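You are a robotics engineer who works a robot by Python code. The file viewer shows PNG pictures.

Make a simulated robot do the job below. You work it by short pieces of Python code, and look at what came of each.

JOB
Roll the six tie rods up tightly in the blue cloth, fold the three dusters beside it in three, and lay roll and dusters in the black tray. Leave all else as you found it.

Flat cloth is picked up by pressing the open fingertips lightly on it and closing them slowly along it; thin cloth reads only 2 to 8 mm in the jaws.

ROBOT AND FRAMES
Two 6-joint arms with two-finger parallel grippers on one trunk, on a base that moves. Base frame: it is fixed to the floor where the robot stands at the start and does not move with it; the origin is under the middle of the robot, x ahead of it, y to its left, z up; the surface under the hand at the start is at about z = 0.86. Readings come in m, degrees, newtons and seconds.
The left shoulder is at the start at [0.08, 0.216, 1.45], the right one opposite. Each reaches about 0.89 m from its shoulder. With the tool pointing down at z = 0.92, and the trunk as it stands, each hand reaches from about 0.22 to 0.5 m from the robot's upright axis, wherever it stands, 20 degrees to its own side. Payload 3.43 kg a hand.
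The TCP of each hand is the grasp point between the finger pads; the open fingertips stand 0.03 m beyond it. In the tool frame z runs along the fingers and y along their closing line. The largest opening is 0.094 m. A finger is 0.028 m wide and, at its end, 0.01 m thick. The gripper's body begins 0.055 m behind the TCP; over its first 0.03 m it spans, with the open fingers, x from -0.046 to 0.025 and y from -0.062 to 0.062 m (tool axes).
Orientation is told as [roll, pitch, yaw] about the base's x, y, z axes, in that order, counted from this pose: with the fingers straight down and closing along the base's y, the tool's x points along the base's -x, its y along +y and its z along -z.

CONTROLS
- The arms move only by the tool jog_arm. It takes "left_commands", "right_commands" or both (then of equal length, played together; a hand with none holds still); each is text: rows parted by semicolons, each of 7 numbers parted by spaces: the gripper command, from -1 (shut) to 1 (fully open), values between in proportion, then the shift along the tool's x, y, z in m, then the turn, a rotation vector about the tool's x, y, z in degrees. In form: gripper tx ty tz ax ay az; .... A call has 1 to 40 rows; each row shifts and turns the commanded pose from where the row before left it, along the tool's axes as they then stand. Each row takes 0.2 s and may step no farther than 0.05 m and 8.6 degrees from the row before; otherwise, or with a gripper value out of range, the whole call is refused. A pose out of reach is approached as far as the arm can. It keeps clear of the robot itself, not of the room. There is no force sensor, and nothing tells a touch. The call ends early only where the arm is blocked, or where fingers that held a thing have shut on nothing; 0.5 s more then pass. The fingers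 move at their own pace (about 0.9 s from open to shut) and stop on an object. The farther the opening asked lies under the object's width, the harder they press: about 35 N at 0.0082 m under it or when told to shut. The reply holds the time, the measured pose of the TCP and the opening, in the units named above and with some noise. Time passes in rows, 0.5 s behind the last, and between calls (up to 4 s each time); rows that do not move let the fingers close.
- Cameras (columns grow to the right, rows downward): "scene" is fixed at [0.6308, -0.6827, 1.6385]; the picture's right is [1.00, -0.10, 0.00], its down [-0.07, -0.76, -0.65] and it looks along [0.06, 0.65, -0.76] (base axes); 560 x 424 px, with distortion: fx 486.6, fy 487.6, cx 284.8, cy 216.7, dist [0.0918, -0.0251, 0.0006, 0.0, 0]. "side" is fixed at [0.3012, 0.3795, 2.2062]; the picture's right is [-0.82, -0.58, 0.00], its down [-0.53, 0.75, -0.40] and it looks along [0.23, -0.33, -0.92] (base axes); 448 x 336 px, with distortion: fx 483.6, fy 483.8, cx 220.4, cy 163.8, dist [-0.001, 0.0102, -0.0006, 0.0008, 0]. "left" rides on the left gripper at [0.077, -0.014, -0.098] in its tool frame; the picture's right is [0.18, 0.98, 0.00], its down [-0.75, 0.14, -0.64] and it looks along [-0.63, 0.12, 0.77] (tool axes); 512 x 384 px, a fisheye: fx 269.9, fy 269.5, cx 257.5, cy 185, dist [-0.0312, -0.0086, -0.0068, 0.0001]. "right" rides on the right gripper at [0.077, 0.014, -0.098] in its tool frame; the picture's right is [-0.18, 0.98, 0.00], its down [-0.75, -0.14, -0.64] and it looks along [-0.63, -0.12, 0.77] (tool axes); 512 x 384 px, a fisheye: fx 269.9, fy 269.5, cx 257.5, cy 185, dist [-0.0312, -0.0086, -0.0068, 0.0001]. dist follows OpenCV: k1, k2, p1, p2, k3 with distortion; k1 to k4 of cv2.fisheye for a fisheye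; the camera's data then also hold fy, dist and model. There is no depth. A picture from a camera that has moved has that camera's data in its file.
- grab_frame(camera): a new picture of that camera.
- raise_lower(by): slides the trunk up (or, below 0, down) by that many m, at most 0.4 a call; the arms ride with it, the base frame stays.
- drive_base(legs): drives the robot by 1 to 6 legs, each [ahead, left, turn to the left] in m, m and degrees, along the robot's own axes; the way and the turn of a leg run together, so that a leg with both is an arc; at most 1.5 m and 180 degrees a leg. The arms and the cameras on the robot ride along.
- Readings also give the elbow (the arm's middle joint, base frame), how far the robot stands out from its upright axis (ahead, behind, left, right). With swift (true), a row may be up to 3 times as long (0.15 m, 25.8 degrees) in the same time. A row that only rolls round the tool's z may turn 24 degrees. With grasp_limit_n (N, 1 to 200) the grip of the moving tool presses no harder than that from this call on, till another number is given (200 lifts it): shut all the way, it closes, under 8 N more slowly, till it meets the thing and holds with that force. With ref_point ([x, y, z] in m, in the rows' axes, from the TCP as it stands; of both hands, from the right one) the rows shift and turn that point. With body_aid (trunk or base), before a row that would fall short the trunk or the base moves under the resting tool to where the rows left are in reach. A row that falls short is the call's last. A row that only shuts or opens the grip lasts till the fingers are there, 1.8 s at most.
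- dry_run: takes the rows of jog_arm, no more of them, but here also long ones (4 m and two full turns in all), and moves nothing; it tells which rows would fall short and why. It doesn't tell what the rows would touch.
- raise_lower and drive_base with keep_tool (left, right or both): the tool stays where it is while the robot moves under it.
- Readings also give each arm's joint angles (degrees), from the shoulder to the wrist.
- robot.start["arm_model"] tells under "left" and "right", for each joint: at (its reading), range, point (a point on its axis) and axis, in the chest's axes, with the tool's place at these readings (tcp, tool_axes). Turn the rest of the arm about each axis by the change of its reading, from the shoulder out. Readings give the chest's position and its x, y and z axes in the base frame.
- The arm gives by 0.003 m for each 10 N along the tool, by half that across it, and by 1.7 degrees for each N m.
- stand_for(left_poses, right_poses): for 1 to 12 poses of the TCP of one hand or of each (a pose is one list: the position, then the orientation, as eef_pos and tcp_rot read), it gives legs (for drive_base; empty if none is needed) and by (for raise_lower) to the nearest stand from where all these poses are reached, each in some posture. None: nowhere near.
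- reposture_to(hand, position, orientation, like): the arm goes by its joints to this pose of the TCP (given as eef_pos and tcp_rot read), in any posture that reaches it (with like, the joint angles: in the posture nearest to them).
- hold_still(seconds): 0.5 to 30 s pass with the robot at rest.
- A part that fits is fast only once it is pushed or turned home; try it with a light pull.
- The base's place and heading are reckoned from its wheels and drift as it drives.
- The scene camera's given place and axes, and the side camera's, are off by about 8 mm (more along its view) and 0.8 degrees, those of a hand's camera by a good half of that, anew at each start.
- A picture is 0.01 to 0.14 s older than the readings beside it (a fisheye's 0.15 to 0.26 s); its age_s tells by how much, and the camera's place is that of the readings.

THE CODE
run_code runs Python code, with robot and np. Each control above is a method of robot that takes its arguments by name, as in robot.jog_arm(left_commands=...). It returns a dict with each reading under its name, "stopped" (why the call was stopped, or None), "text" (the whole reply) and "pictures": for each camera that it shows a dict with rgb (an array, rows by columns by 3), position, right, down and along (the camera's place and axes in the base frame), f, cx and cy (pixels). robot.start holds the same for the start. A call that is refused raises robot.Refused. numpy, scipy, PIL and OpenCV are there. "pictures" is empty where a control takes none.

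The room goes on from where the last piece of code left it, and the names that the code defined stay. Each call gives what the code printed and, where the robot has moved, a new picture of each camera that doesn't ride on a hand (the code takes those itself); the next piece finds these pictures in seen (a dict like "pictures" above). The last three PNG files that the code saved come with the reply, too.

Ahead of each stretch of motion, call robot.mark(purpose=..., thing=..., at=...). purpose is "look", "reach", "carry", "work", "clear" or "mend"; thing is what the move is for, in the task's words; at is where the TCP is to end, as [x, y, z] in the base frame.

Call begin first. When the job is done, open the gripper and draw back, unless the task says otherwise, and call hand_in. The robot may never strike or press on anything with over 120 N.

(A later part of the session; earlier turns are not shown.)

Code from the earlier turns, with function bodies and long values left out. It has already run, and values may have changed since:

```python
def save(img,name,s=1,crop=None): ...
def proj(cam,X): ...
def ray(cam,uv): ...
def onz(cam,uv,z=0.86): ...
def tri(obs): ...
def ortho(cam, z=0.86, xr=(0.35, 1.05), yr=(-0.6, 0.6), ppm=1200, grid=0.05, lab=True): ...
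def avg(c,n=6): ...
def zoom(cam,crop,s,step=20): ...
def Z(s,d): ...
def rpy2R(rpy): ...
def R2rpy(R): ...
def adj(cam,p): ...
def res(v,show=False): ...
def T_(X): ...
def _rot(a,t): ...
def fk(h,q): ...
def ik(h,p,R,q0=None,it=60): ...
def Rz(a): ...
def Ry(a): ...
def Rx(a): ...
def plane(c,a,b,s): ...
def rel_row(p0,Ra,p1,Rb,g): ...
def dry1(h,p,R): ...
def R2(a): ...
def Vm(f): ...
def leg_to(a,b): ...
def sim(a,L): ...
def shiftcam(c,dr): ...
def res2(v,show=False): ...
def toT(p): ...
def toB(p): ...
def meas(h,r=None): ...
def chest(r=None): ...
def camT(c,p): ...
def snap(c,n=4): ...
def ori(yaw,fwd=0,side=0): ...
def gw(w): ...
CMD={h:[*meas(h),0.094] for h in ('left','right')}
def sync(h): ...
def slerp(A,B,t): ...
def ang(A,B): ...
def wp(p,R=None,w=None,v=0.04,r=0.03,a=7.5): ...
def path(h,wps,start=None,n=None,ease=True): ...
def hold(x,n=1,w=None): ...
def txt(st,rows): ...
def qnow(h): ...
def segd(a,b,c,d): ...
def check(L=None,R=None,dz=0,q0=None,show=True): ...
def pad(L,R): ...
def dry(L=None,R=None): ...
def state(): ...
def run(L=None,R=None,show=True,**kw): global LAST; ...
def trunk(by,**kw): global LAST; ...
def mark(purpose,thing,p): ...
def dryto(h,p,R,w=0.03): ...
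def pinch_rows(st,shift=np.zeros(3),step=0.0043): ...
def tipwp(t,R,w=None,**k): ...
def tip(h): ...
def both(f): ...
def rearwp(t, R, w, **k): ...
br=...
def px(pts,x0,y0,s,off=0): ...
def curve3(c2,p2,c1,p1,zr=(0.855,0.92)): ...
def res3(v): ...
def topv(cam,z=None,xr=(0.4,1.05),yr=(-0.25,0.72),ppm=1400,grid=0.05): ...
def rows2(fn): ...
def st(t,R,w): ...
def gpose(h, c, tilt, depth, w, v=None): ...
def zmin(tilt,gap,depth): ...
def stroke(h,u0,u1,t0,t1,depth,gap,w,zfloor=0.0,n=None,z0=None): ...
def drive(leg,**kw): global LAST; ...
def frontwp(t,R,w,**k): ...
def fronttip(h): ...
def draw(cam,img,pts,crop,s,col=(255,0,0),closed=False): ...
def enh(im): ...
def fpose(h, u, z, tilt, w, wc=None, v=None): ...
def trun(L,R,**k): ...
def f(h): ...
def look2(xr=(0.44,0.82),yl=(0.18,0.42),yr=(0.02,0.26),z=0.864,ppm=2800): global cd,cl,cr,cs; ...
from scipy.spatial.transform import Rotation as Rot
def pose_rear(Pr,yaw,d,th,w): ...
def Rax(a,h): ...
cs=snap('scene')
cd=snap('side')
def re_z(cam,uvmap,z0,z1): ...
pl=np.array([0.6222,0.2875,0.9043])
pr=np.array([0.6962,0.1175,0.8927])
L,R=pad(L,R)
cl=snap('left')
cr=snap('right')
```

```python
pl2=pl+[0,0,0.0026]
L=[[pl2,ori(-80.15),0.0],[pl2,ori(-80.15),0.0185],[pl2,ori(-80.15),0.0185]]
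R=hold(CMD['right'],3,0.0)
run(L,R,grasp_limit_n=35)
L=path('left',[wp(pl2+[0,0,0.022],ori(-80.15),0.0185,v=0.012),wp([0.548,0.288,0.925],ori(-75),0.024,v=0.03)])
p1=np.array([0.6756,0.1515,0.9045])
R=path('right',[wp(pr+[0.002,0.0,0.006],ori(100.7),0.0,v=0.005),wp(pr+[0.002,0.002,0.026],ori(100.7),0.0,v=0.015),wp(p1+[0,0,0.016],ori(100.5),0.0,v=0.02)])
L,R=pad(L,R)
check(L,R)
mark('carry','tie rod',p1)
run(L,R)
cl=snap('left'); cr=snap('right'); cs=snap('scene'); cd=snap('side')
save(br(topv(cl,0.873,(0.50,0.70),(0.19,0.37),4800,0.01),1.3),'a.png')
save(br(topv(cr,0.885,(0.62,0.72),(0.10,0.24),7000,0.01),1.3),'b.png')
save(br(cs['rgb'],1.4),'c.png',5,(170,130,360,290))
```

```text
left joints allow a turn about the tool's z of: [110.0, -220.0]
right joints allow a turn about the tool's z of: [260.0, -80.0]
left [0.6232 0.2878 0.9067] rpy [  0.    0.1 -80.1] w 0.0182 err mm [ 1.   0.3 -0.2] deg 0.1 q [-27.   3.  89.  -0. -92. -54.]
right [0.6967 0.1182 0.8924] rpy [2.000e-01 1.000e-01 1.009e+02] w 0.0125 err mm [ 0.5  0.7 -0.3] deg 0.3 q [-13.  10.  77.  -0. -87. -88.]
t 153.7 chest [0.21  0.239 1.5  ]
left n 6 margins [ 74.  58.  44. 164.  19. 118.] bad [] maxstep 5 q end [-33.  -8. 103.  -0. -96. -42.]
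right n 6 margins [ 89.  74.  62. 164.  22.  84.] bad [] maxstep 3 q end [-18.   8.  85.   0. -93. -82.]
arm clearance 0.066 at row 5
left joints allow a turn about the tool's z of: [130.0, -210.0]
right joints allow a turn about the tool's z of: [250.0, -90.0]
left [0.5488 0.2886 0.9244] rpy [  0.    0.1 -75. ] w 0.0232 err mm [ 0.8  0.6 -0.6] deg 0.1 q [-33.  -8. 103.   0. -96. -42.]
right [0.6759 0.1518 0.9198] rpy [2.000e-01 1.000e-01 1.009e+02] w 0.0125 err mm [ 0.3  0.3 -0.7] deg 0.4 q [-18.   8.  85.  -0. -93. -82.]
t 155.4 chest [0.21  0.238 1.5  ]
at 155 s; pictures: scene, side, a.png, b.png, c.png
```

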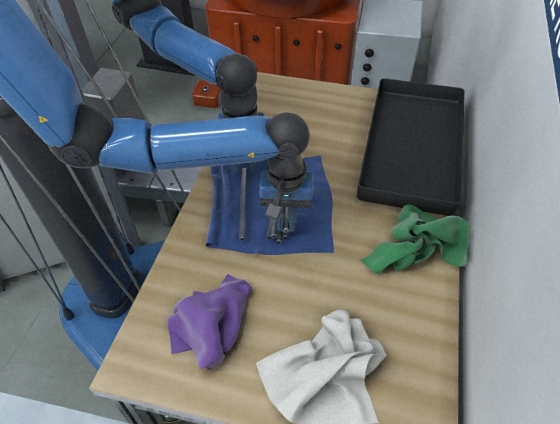

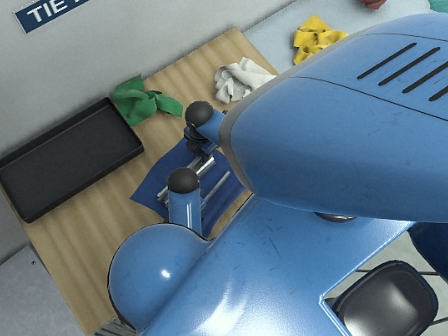

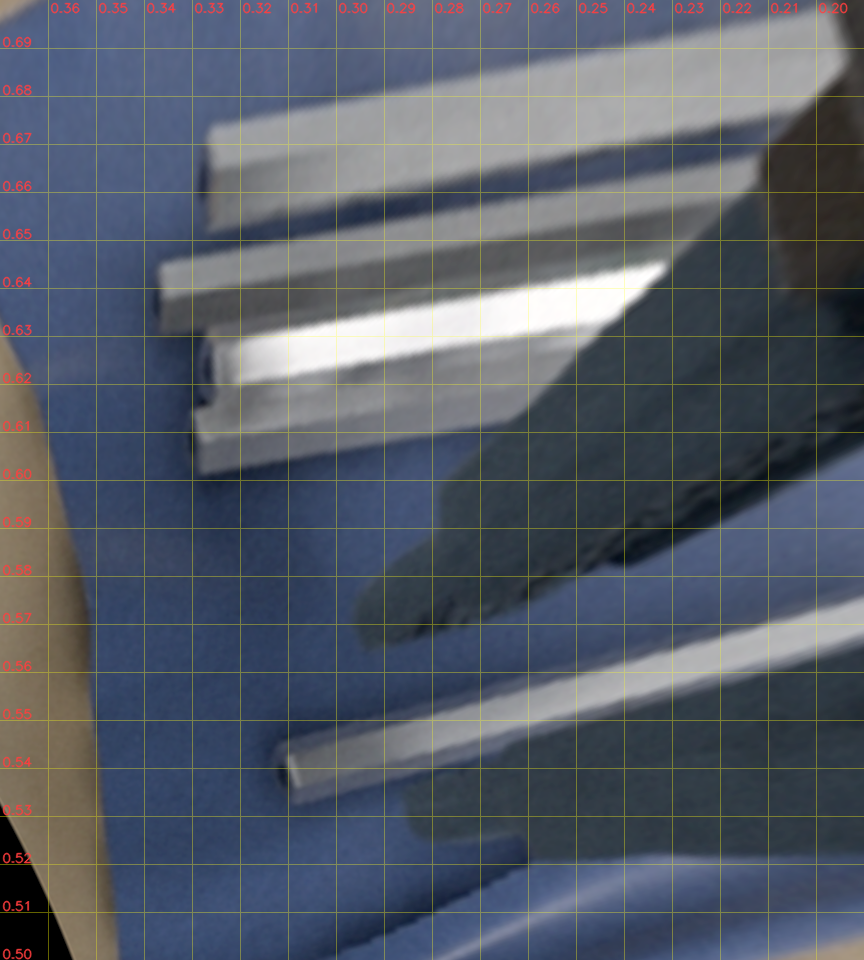

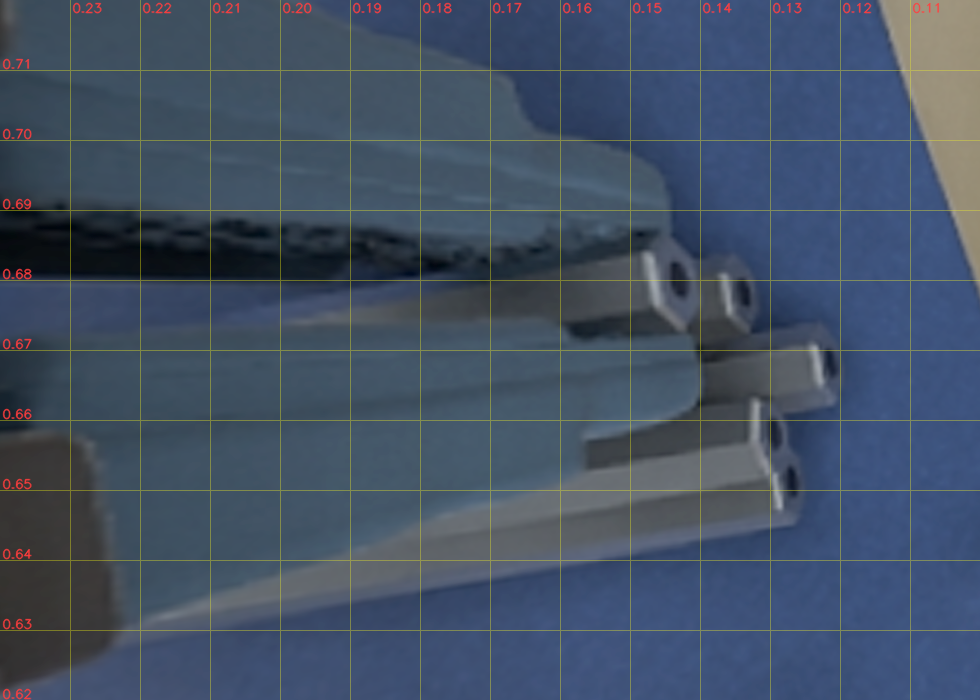

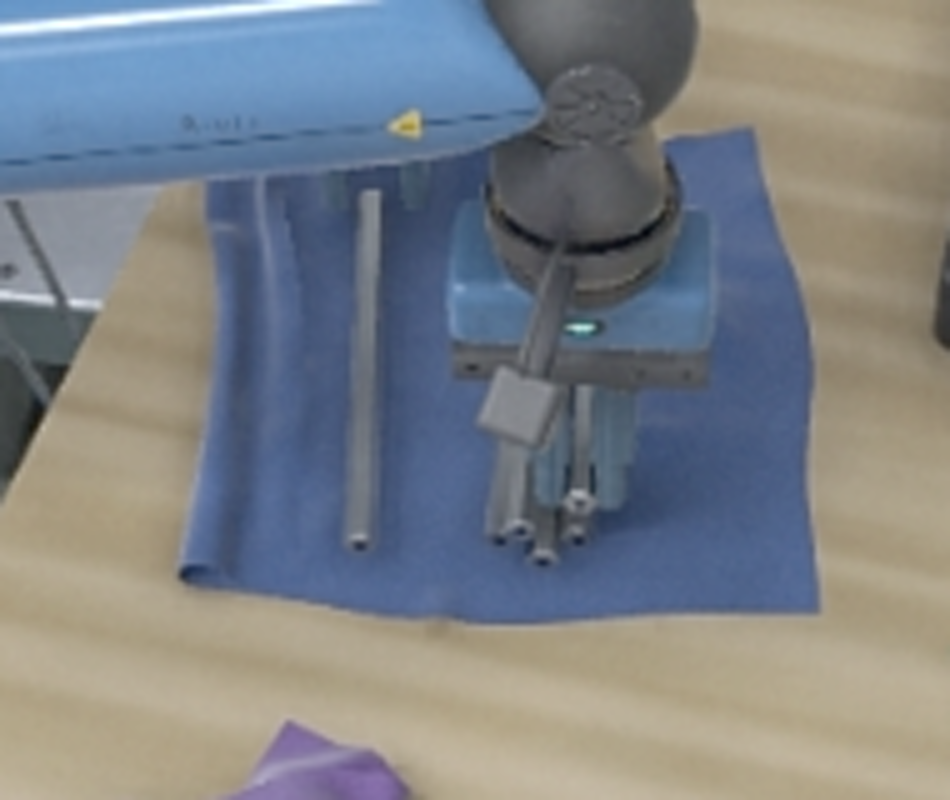

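```python
cr=snap('right',8); cl=snap('left',8)
save(br(zoom(cr,(220,40,360,160),7),1.3),'a.png'); save(br(zoom(cl,(300,50,440,170),7),1.3),'b.png')
save(br(cs['rgb'],1.4),'c.png',16,(255,215,305,250))
```

```text
at 155 s; pictures: a.png, b.png, c.png
```

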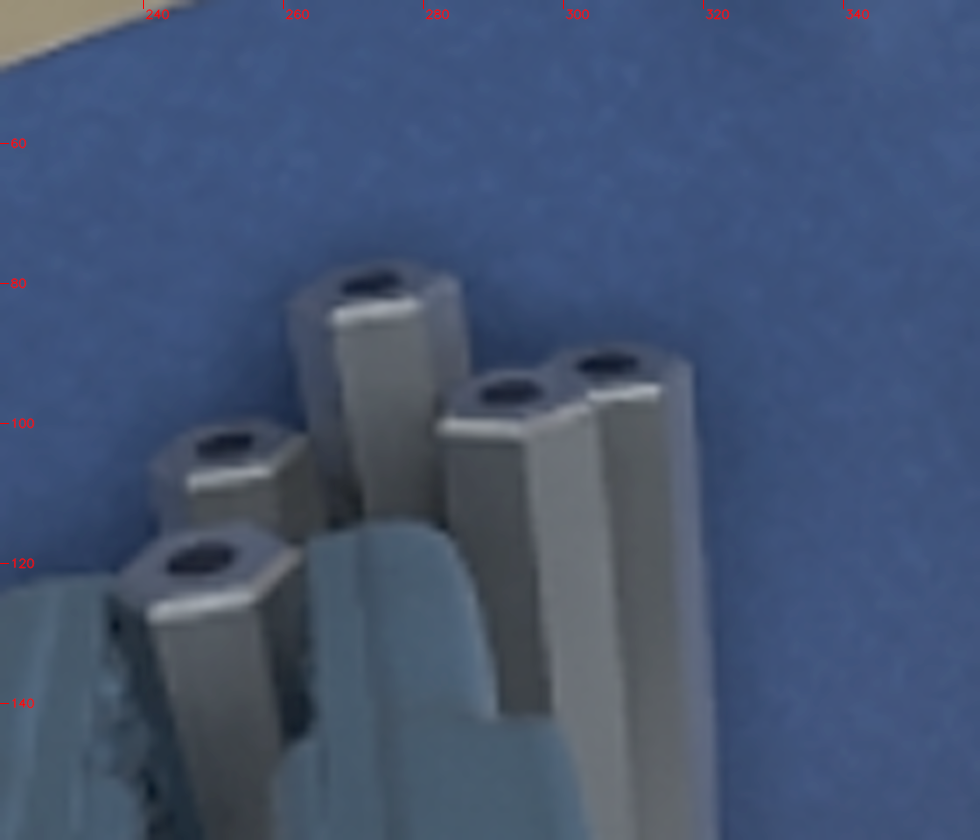

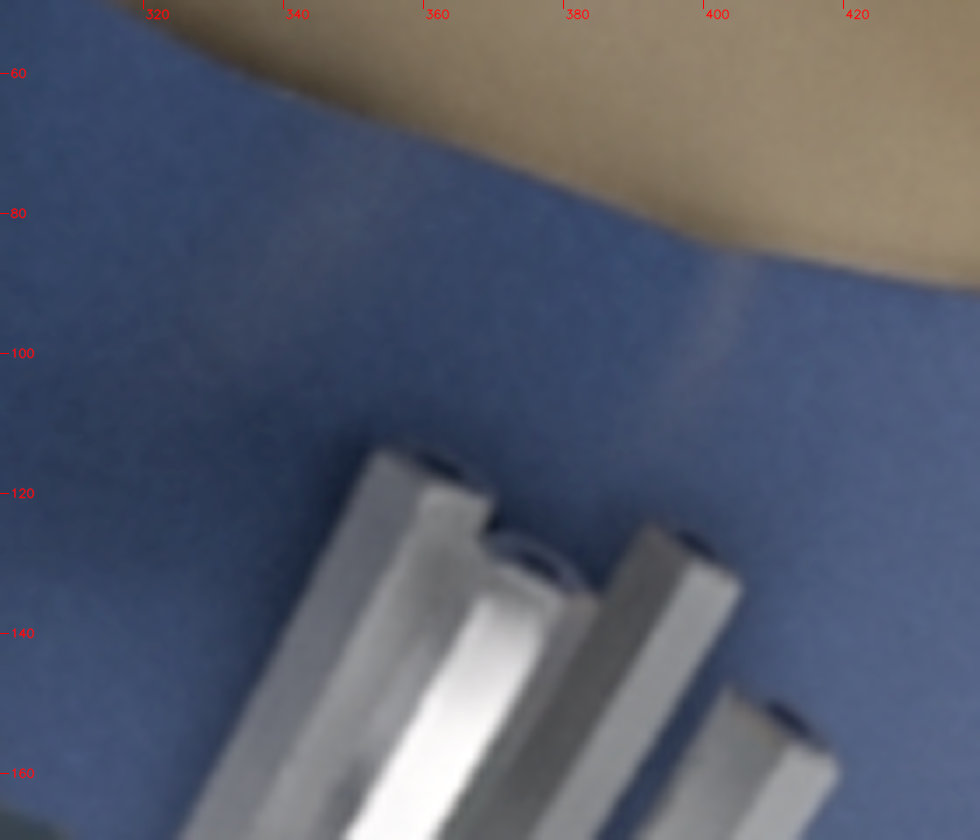

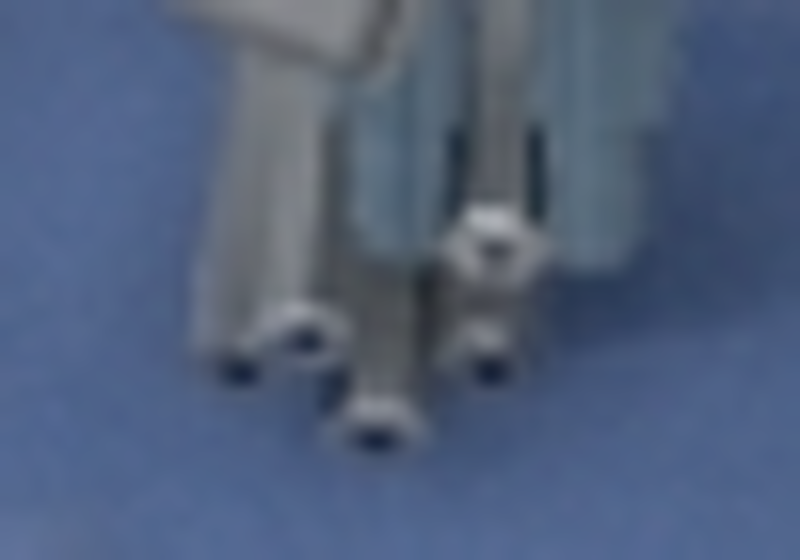

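```python
def tiltR(yaw,ang,th):
    # closing axis at ang deg from u; th>0: fingers point back toward the robot (front finger lower)
    n=np.array([-np.sin(np.radians(ang)),np.cos(np.radians(ang)),0])
    return Rot.from_rotvec(n*np.radians(th)).as_matrix()@ori(yaw)
pc=np.array([0.6348,0.2905,0.8942])
L=path('left',[wp([0.575,0.289,0.942],ori(-77),0.05,v=0.03),wp(pc+[0,0,0.044],ori(-79.6),0.058,v=0.03),wp(pc,ori(-79.6),0.058,v=0.014)])
L+=hold(L[-1],1,0.050)+hold(L[-1],2,0.0425)
c1=np.array([0.6680,0.150,0.8875]); R1=tiltR(100.2,10.2,27)
R=path('right',[wp(c1+[0,0,0.006]-0.0253*R1[:,2],R1,0.0,v=0.01,a=5)])
L,R=pad(L,R)
check(L,R)
```

```text
left n 10 margins [ 75.  60.  44. 164.  17. 118.] bad [] maxstep 5 q end [-25.   5.  85.  -0. -89. -54.]
right n 10 margins [ 89.  75.  51. 161.   9.  89.] bad [] maxstep 7 q end [ -17.   27.   53.    3. -106.  -83.]
arm clearance 0.044 at row 4
at 155 s; pictures: none, as the robot has not moved
```

```python
mark('work','tie rods',pc)
run(L,R,grasp_limit_n=35)
cl=snap('left'); cr=snap('right'); cs=snap('scene')
save(br(zoom(cl,(150,30,380,250),4),1.3),'a.png'); save(br(zoom(cr,(170,40,370,200),5),1.3),'b.png')
save(br(cs['rgb'],1.4),'c.png',12,(245,200,315,255))
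```

```text
left joints allow a turn about the tool's z of: [110.0, -220.0]
right joints allow a turn about the tool's z of: [250.0, -80.0]
left [0.6357 0.2903 0.894 ] rpy [ -0.3  -0.1 -79.6] w 0.0429 err mm [ 0.9 -0.2 -0.2] deg 0.3 q [-25.   5.  84.   0. -89. -54.]
right [0.679  0.1527 0.9161] rpy [ 2.700e+01 -1.000e-01  1.005e+02] w 0.0125 err mm [-0.3  0.7  0.1] deg 0.3 q [ -17.   27.   53.    3. -106.  -84.]
t 158.3 chest [0.21  0.239 1.5  ]
at 159 s; pictures: scene, side, a.png, b.png, c.png
```

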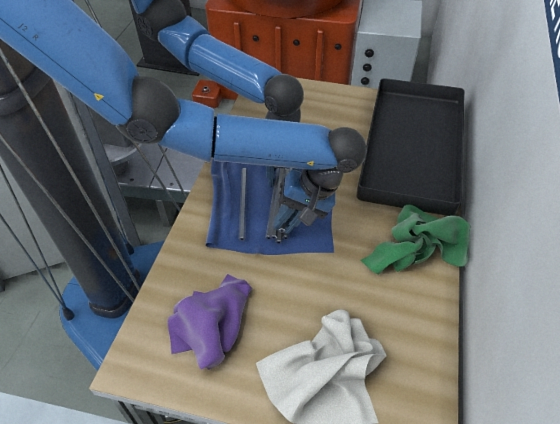

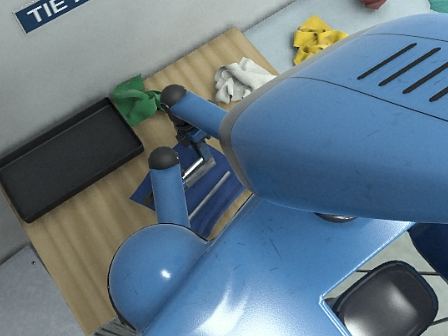

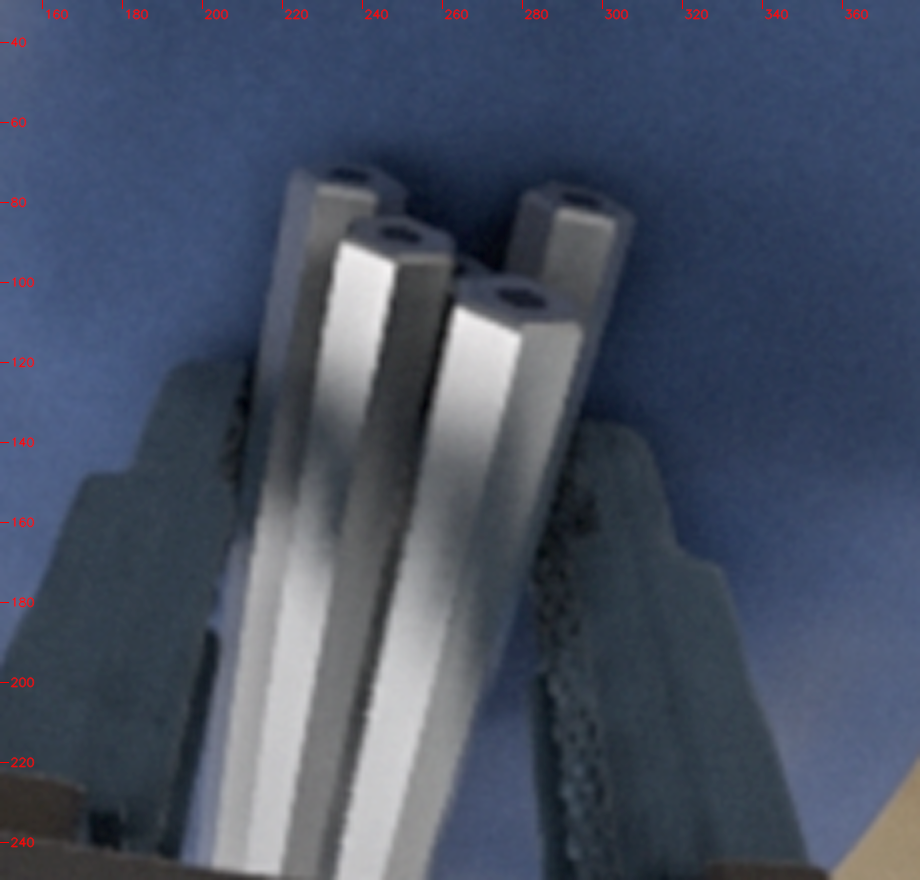

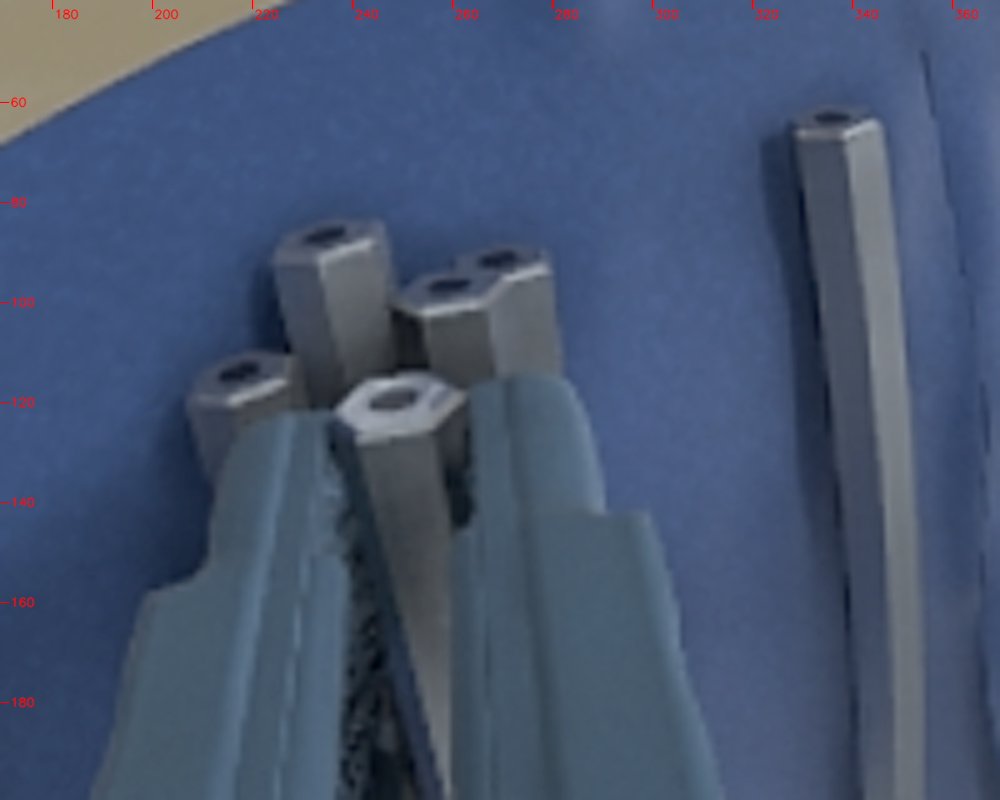

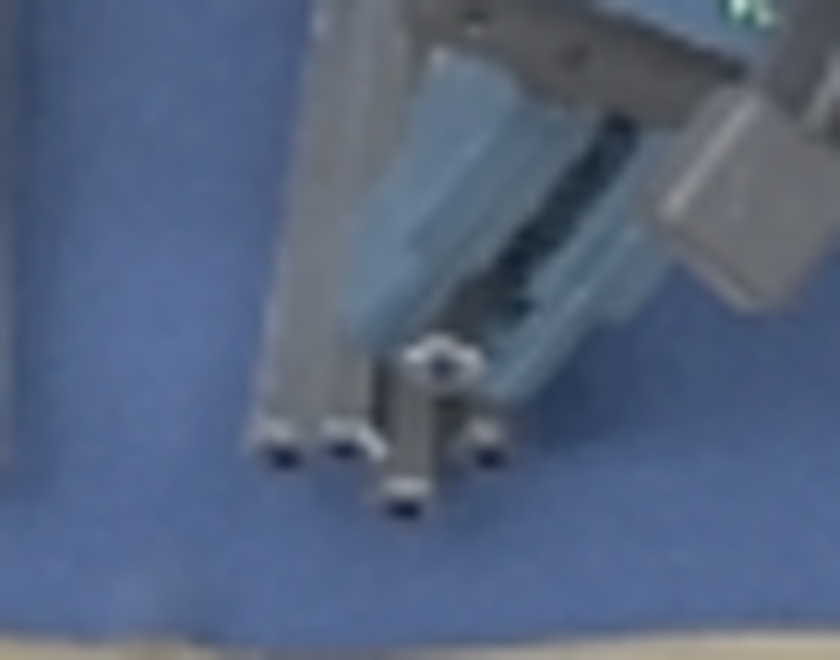

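```python
cs=snap('scene',10)
E={'2':((285.6,237.3),(217.6,114.4)),'3':((278.6,241.9),(234.6,86.6)),'6':((273.75,236.5),(259.6,96.8)),'4':((268.6,237.3),(269.4,91.4)),'1':((281.7,230.3),(248.4,119.6))}
for k,(a,b) in E.items():
    p,e=tri([(cs,a),(cr,b)]); print(k,np.round(p,4),np.round(e[0],4),'| at z .867',np.round(onz(cr,b,0.867)[:2],4),'.873',np.round(onz(cr,b,0.873)[:2],4),'.877',np.round(onz(cr,b,0.877)[:2],4),'.8935',np.round(onz(cr,b,0.8935)[:2],4))
for k,b,z in (('4',(237,73.3),0.867),('2',(294.5,79.5),0.867),('6',(250,88),0.877),('1',(279.8,104.3),0.8935)):
    print(k,np.round(onz(cl,b,z),4))
print('5 right',np.round(onz(cr,(335.6,63.4),0.867),4))
```

```text
2 [0.6757 0.144  0.8607] 0.0004 | at z .867 [0.6782 0.1414] .873 [0.6801 0.1391] .877 [0.6814 0.1376] .8935 [0.6867 0.1314]
3 [0.6648 0.1285 0.8619] 0.0003 | at z .867 [0.6671 0.1269] .873 [0.6695 0.1253] .877 [0.6711 0.1242] .8935 [0.6777 0.1197]
6 [0.6528 0.1347 0.8687] 0.0001 | at z .867 [0.6518 0.1354] .873 [0.6549 0.1334] .877 [0.6569 0.1321] .8935 [0.6654 0.1266]
4 [0.6421 0.1348 0.862 ] 0.0004 | at z .867 [0.6452 0.1329] .873 [0.6486 0.1311] .877 [0.6508 0.1298] .8935 [0.6601 0.1246]
1 [0.6684 0.1401 0.8866] 0.0001 | at z .867 [0.6595 0.1485] .873 [0.6622 0.1459] .877 [0.664  0.1442] .8935 [0.6716 0.1371]
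4 [0.6152 0.3297 0.867 ]
2 [0.6416 0.3367 0.867 ]
6 [0.6226 0.3282 0.877 ]
1 [0.6341 0.3317 0.8935]
5 right [0.5938 0.1177 0.867 ]
at 159 s; pictures: none, as the robot has not moved
```

```python
p=CMD['right'][0]+np.array([0.0012,0.0002,-0.0052])
R=[[p+[0,0,0.002],R1,0.0],[p,R1,0.0],[p,R1,0.0],[p,R1,0.021],[p,R1,0.021]]
R+=path('right',[wp(p-0.012*R1[:,2],R1,0.024,v=0.012),wp([0.660,0.153,0.925],ori(100.5),0.062,v=0.015)],start=R[-1])
check(None,R)
mark('carry','tie rod',p)
run(None,R,grasp_limit_n=35)
cl=snap('left'); cr=snap('right'); cs=snap('scene')
save(br(zoom(cl,(150,30,380,250),4),1.3),'a.png'); save(br(zoom(cr,(150,40,370,220),4),1.3),'b.png')
save(br(cs['rgb'],1.4),'c.png',12,(245,200,315,255))
```

```text
left n 11 margins [ 82.  71.  62. 164.  26. 118.] bad [] maxstep 0 q end [-25.   5.  85.   0. -89. -54.]
right n 11 margins [ 88.  72.  48. 161.   9.  89.] bad [] maxstep 10 q end [-19.   6.  89.   0. -94. -81.]
arm clearance 0.039 at row 10
right joints allow a turn about the tool's z of: [150.0, -90.0]
left [0.6356 0.2903 0.8941] rpy [ -0.3  -0.1 -79.6] w 0.0429 err mm [ 0.8 -0.2 -0.1] deg 0.3 q [-25.   5.  84.   0. -89. -54.]
right [0.6596 0.1539 0.9242] rpy [-1.000e-01  1.000e-01  1.009e+02] w 0.0619 err mm [-0.4  0.9 -0.8] deg 0.4 q [-19.   6.  89.  -0. -94. -81.]
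t 161.7 chest [0.209 0.239 1.5  ]
at 162 s; pictures: scene, side, a.png, b.png, c.png
```

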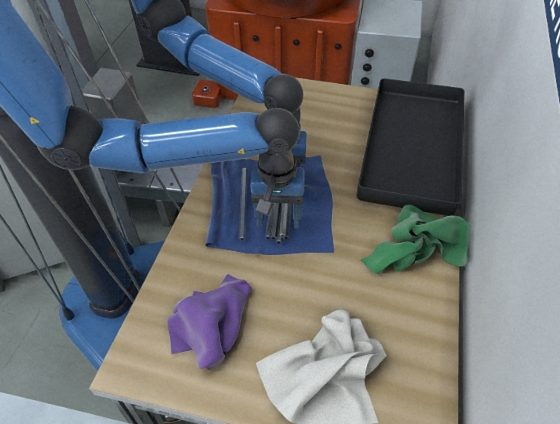

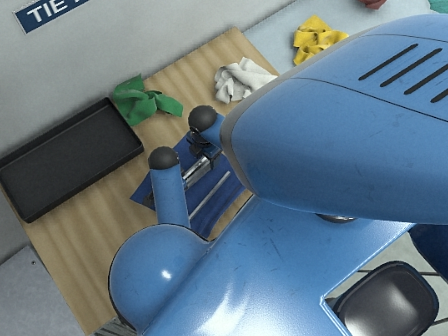

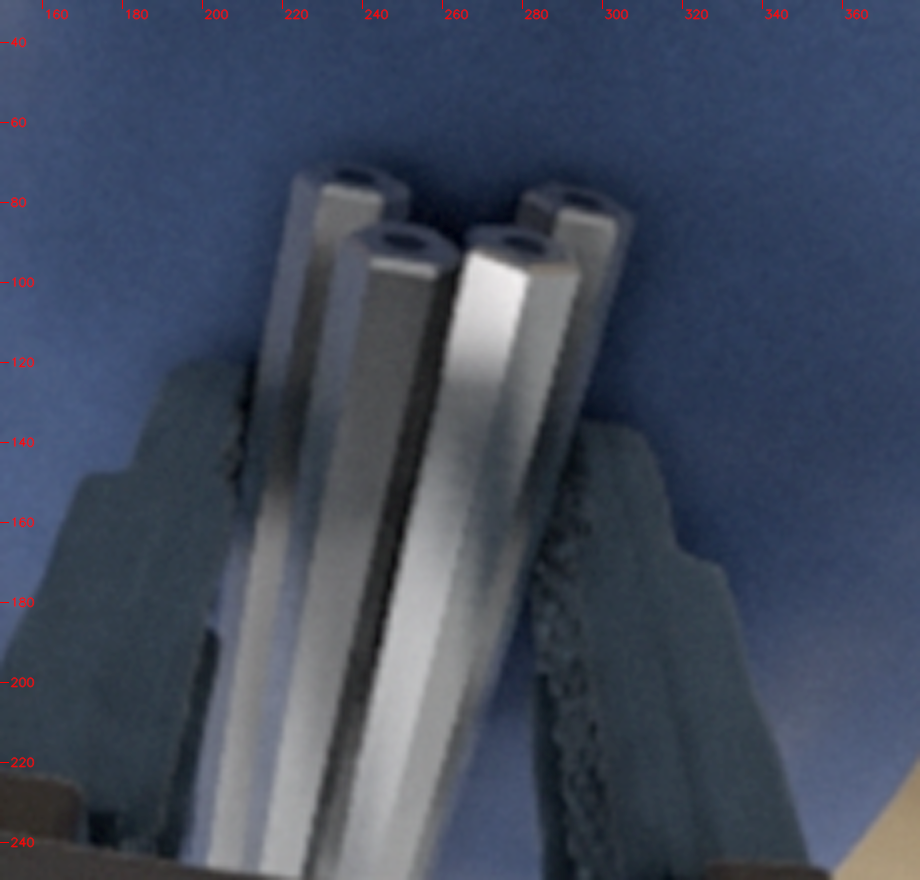

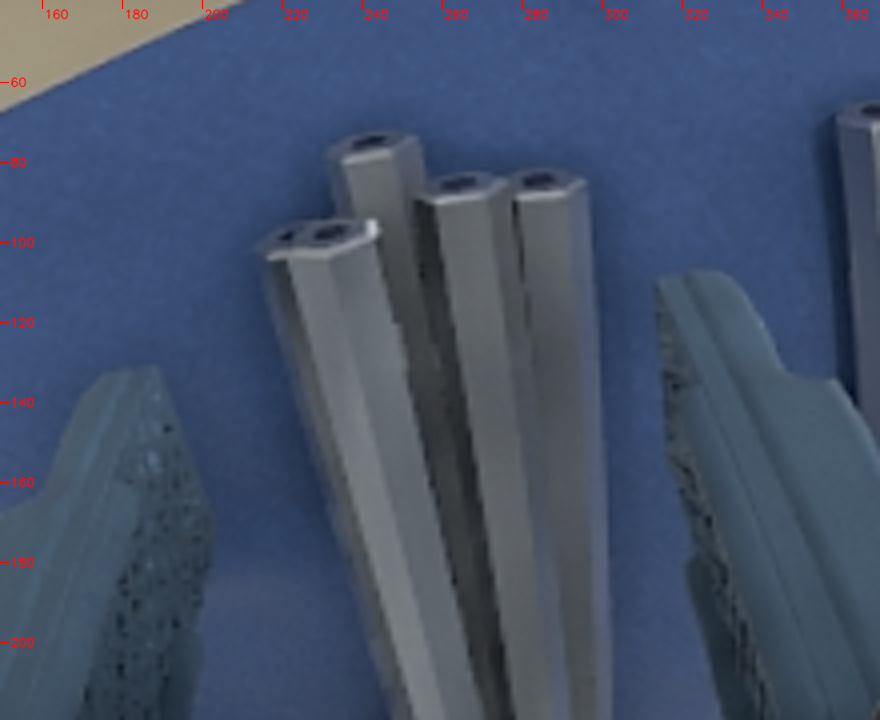

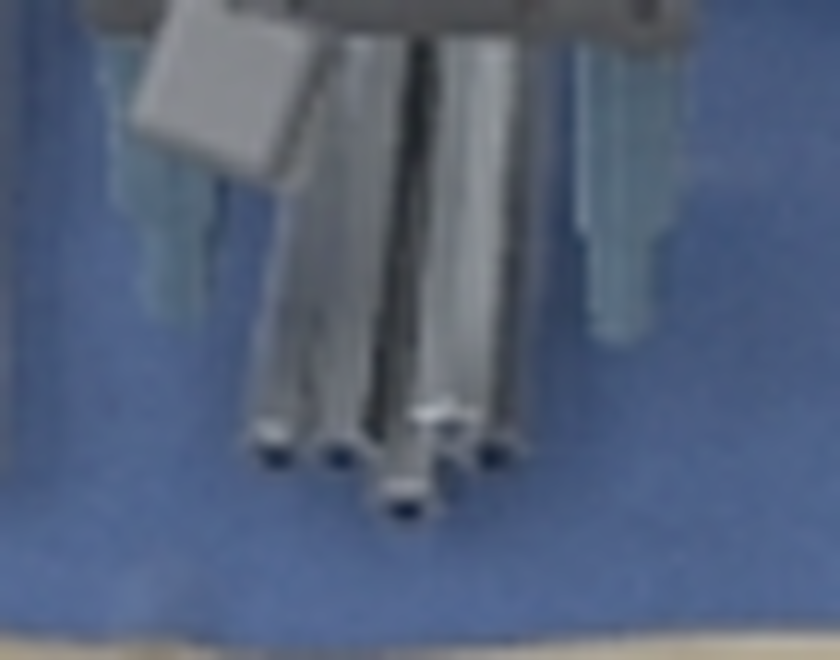

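```python
for k,b,z in (('4',(284.5,84.5),0.867),('6',(264,85.3),0.870),('3',(242,75),0.867),('2',(221.5,98),0.867),('1',(232,97.5),0.878)):
    print('R',k,np.round(onz(cr,b,z),4))
for k,b,z in (('4',(238,73.5),0.867),('2',(294.5,79.5),0.867),('6',(250.5,90),0.877),('1',(279.8,90.3),0.878)):
    print('L',k,np.round(onz(cl,b,z),4))
save(br(topv(cr,0.873,(0.56,0.72),(0.10,0.26),6000,0.01),1.3),'a.png')
save(br(topv(cl,0.873,(0.50,0.70),(0.20,0.37),5000,0.01),1.3),'b.png')
```

```text
R 4 [0.6438 0.1329 0.867 ]
R 6 [0.6556 0.1327 0.87  ]
R 3 [0.6679 0.1273 0.867 ]
R 2 [0.6802 0.1414 0.867 ]
R 1 [0.673 0.137 0.878]
L 4 [0.6156 0.3297 0.867 ]
L 2 [0.6415 0.3366 0.867 ]
L 6 [0.6231 0.3273 0.877 ]
L 1 [0.6349 0.3322 0.878 ]
at 162 s; pictures: a.png, b.png
```

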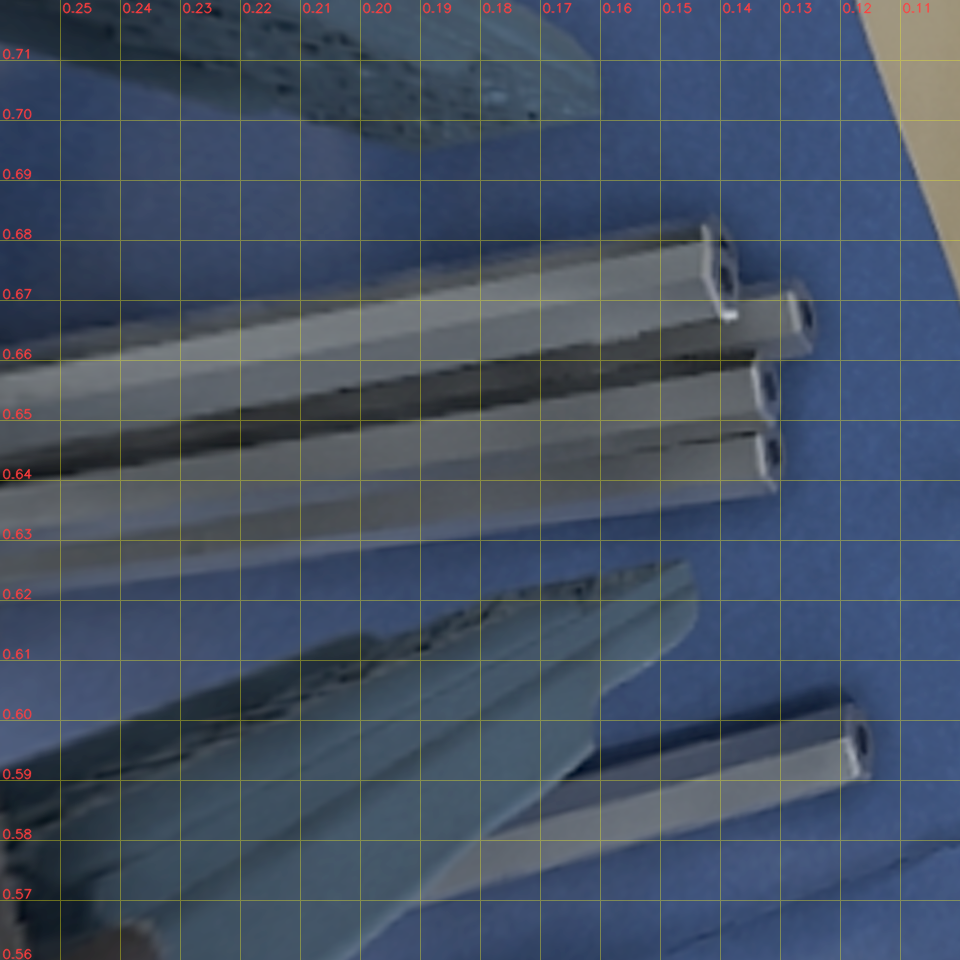

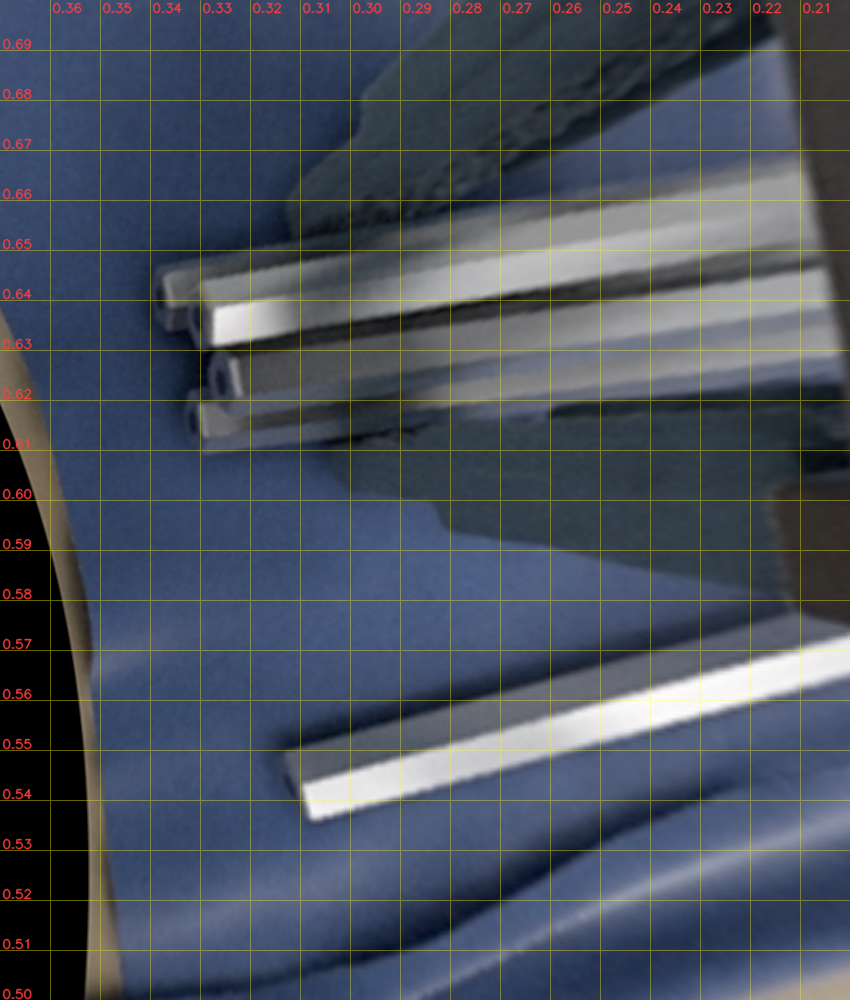

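```python
p5=np.array([0.5474,0.2797,0.8927])
L=hold(CMD['left'],2,0.054)
L+=path('left',[wp(pc+[0,0,0.032],ori(-79.6),0.054,v=0.02),wp([0.56,0.281,0.925],ori(-74.5),0.026,v=0.035),wp(p5+[0,0,0.014],ori(-74.1),0.024,v=0.02),wp(p5,ori(-74.1),0.024,v=0.008)],start=L[-1])
check(L,None)
mark('reach','tie rod',p5)
run(L,None,grasp_limit_n=35)
cl=snap('left'); cr=snap('right')
save(br(zoom(cl,(150,30,450,250),3),1.3),'a.png'); save(br(topv(cr,0.873,(0.56,0.72),(0.10,0.28),5500,0.01),1.3),'b.png')
```

```text
left n 10 margins [ 73.  59.  47. 164.  19. 118.] bad [] maxstep 5 q end [-34.  -7.  97.   0. -90. -40.]
right n 10 margins [ 88.  72.  58. 164.  21.  91.] bad [] maxstep 0 q end [-19.   6.  89.   0. -94. -81.]
arm clearance 0.036 at row 3
left joints allow a turn about the tool's z of: [130.0, -210.0]
left [0.5475 0.2798 0.8925] rpy [ -0.   -0.1 -74.3] w 0.0243 err mm [ 0.1  0.1 -0.2] deg 0.2 q [-34.  -7.  97.   0. -90. -40.]
right [0.6599 0.1538 0.9247] rpy [  0.    0.  100.7] w 0.0619 err mm [-0.1  0.8 -0.3] deg 0.2 q [-19.   6.  89.   0. -94. -81.]
t 164.2 chest [0.209 0.239 1.5  ]
at 164 s; pictures: scene, side, a.png, b.png
```

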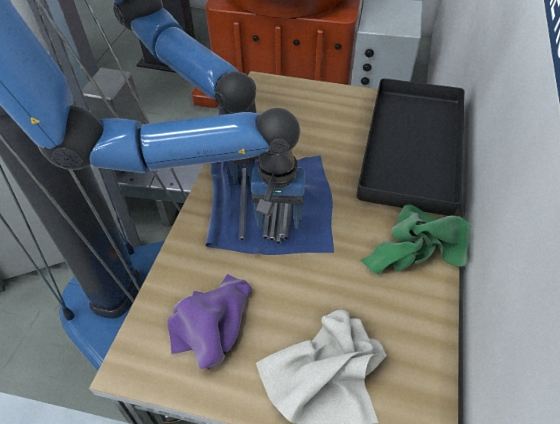

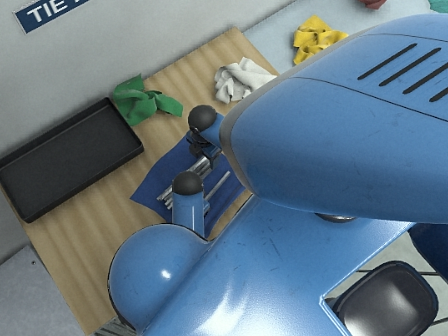

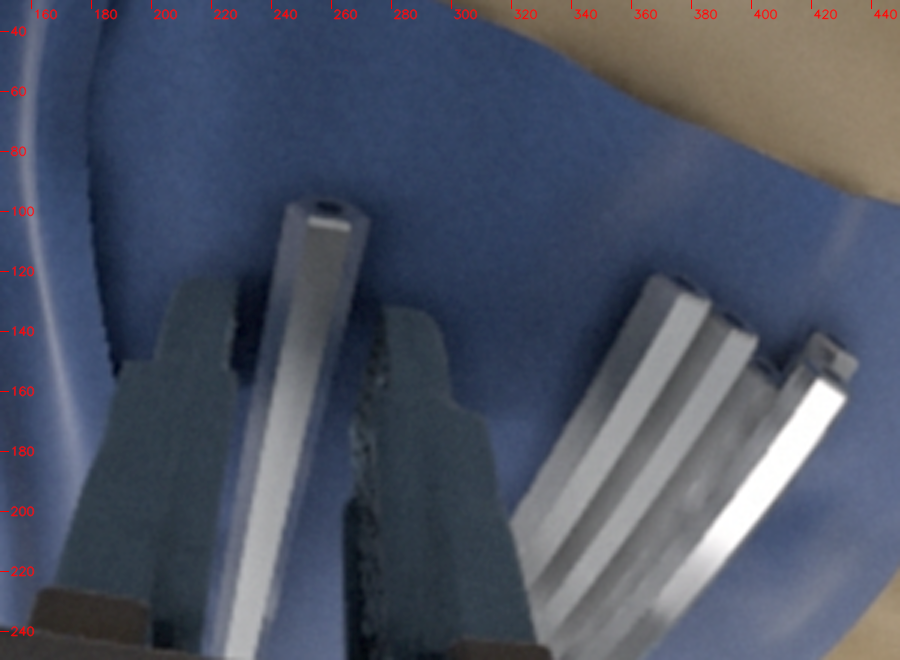

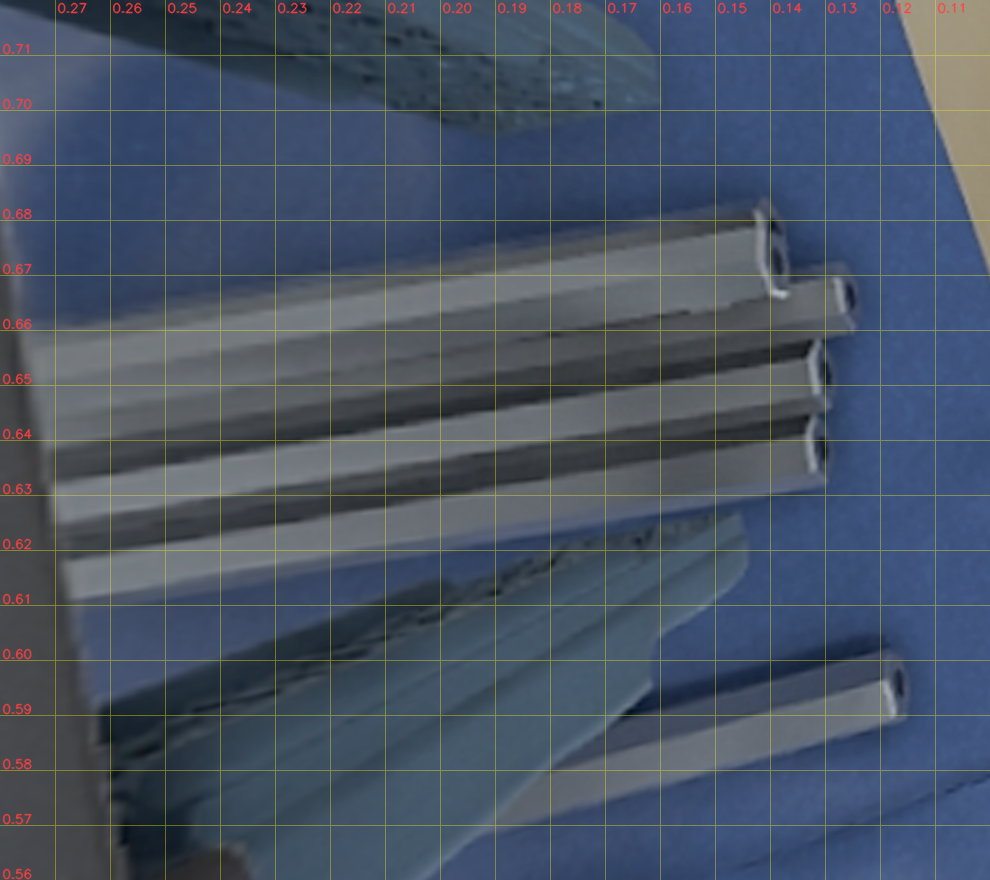

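```python
c5=np.array([0.6303,0.2999,0.8935]); R5=tiltR(-80.5,9.5,-28)
L=hold(CMD['left'],3,0.0)
L+=path('left',[wp(p5+[0.003,0.002,0.030],ori(-75),0.0,v=0.015),wp(c5+[0,0,0.004]-0.0255*R5[:,2],R5,0.0,v=0.022,a=6),wp(c5-0.0255*R5[:,2],R5,0.0,v=0.004)],start=L[-1])
R=hold(CMD['right'],1)+path('right',[wp([0.655,0.150,0.950],ori(99.5),0.062,v=0.012)])
L,R=pad(L,R)
check(L,R)
mark('carry','tie rod',c5-0.0255*R5[:,2])
run(L,R,grasp_limit_n=35)
cl=snap('left'); cr=snap('right'); cs=snap('scene',8)
save(br(zoom(cl,(180,30,350,200),5),1.3),'a.png'); save(br(zoom(cr,(190,40,330,160),7),1.3),'b.png')
save(br(cs['rgb'],1.4),'c.png',12,(245,200,315,255))
```

```text
left n 11 margins [ 71.  56.  44. 143.  21. 130.] bad [] maxstep 5 q end [-36. -10. 100. -21. -71. -41.]
right n 11 margins [ 88.  71.  53. 164.  16.  91.] bad [] maxstep 2 q end [-19.   5.  94.   0. -99. -80.]
arm clearance 0.053 at row 6
left joints allow a turn about the tool's z of: [130.0, -210.0]
right joints allow a turn about the tool's z of: [250.0, -90.0]
left [0.6191 0.298  0.9154] rpy [ 28.1   0.2 -80.7] w 0.0125 err mm [ 0.6  0.1 -0.6] deg 0.3 q [-36. -10.  99. -21. -70. -41.]
right [0.6551 0.1511 0.9496] rpy [-0.1  0.  99.7] w 0.0619 err mm [ 0.1  1.1 -0.4] deg 0.2 q [-19.   5.  94.   0. -99. -80.]
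t 167.2 chest [0.21  0.239 1.5  ]
at 167 s; pictures: scene, side, a.png, b.png, c.png
```

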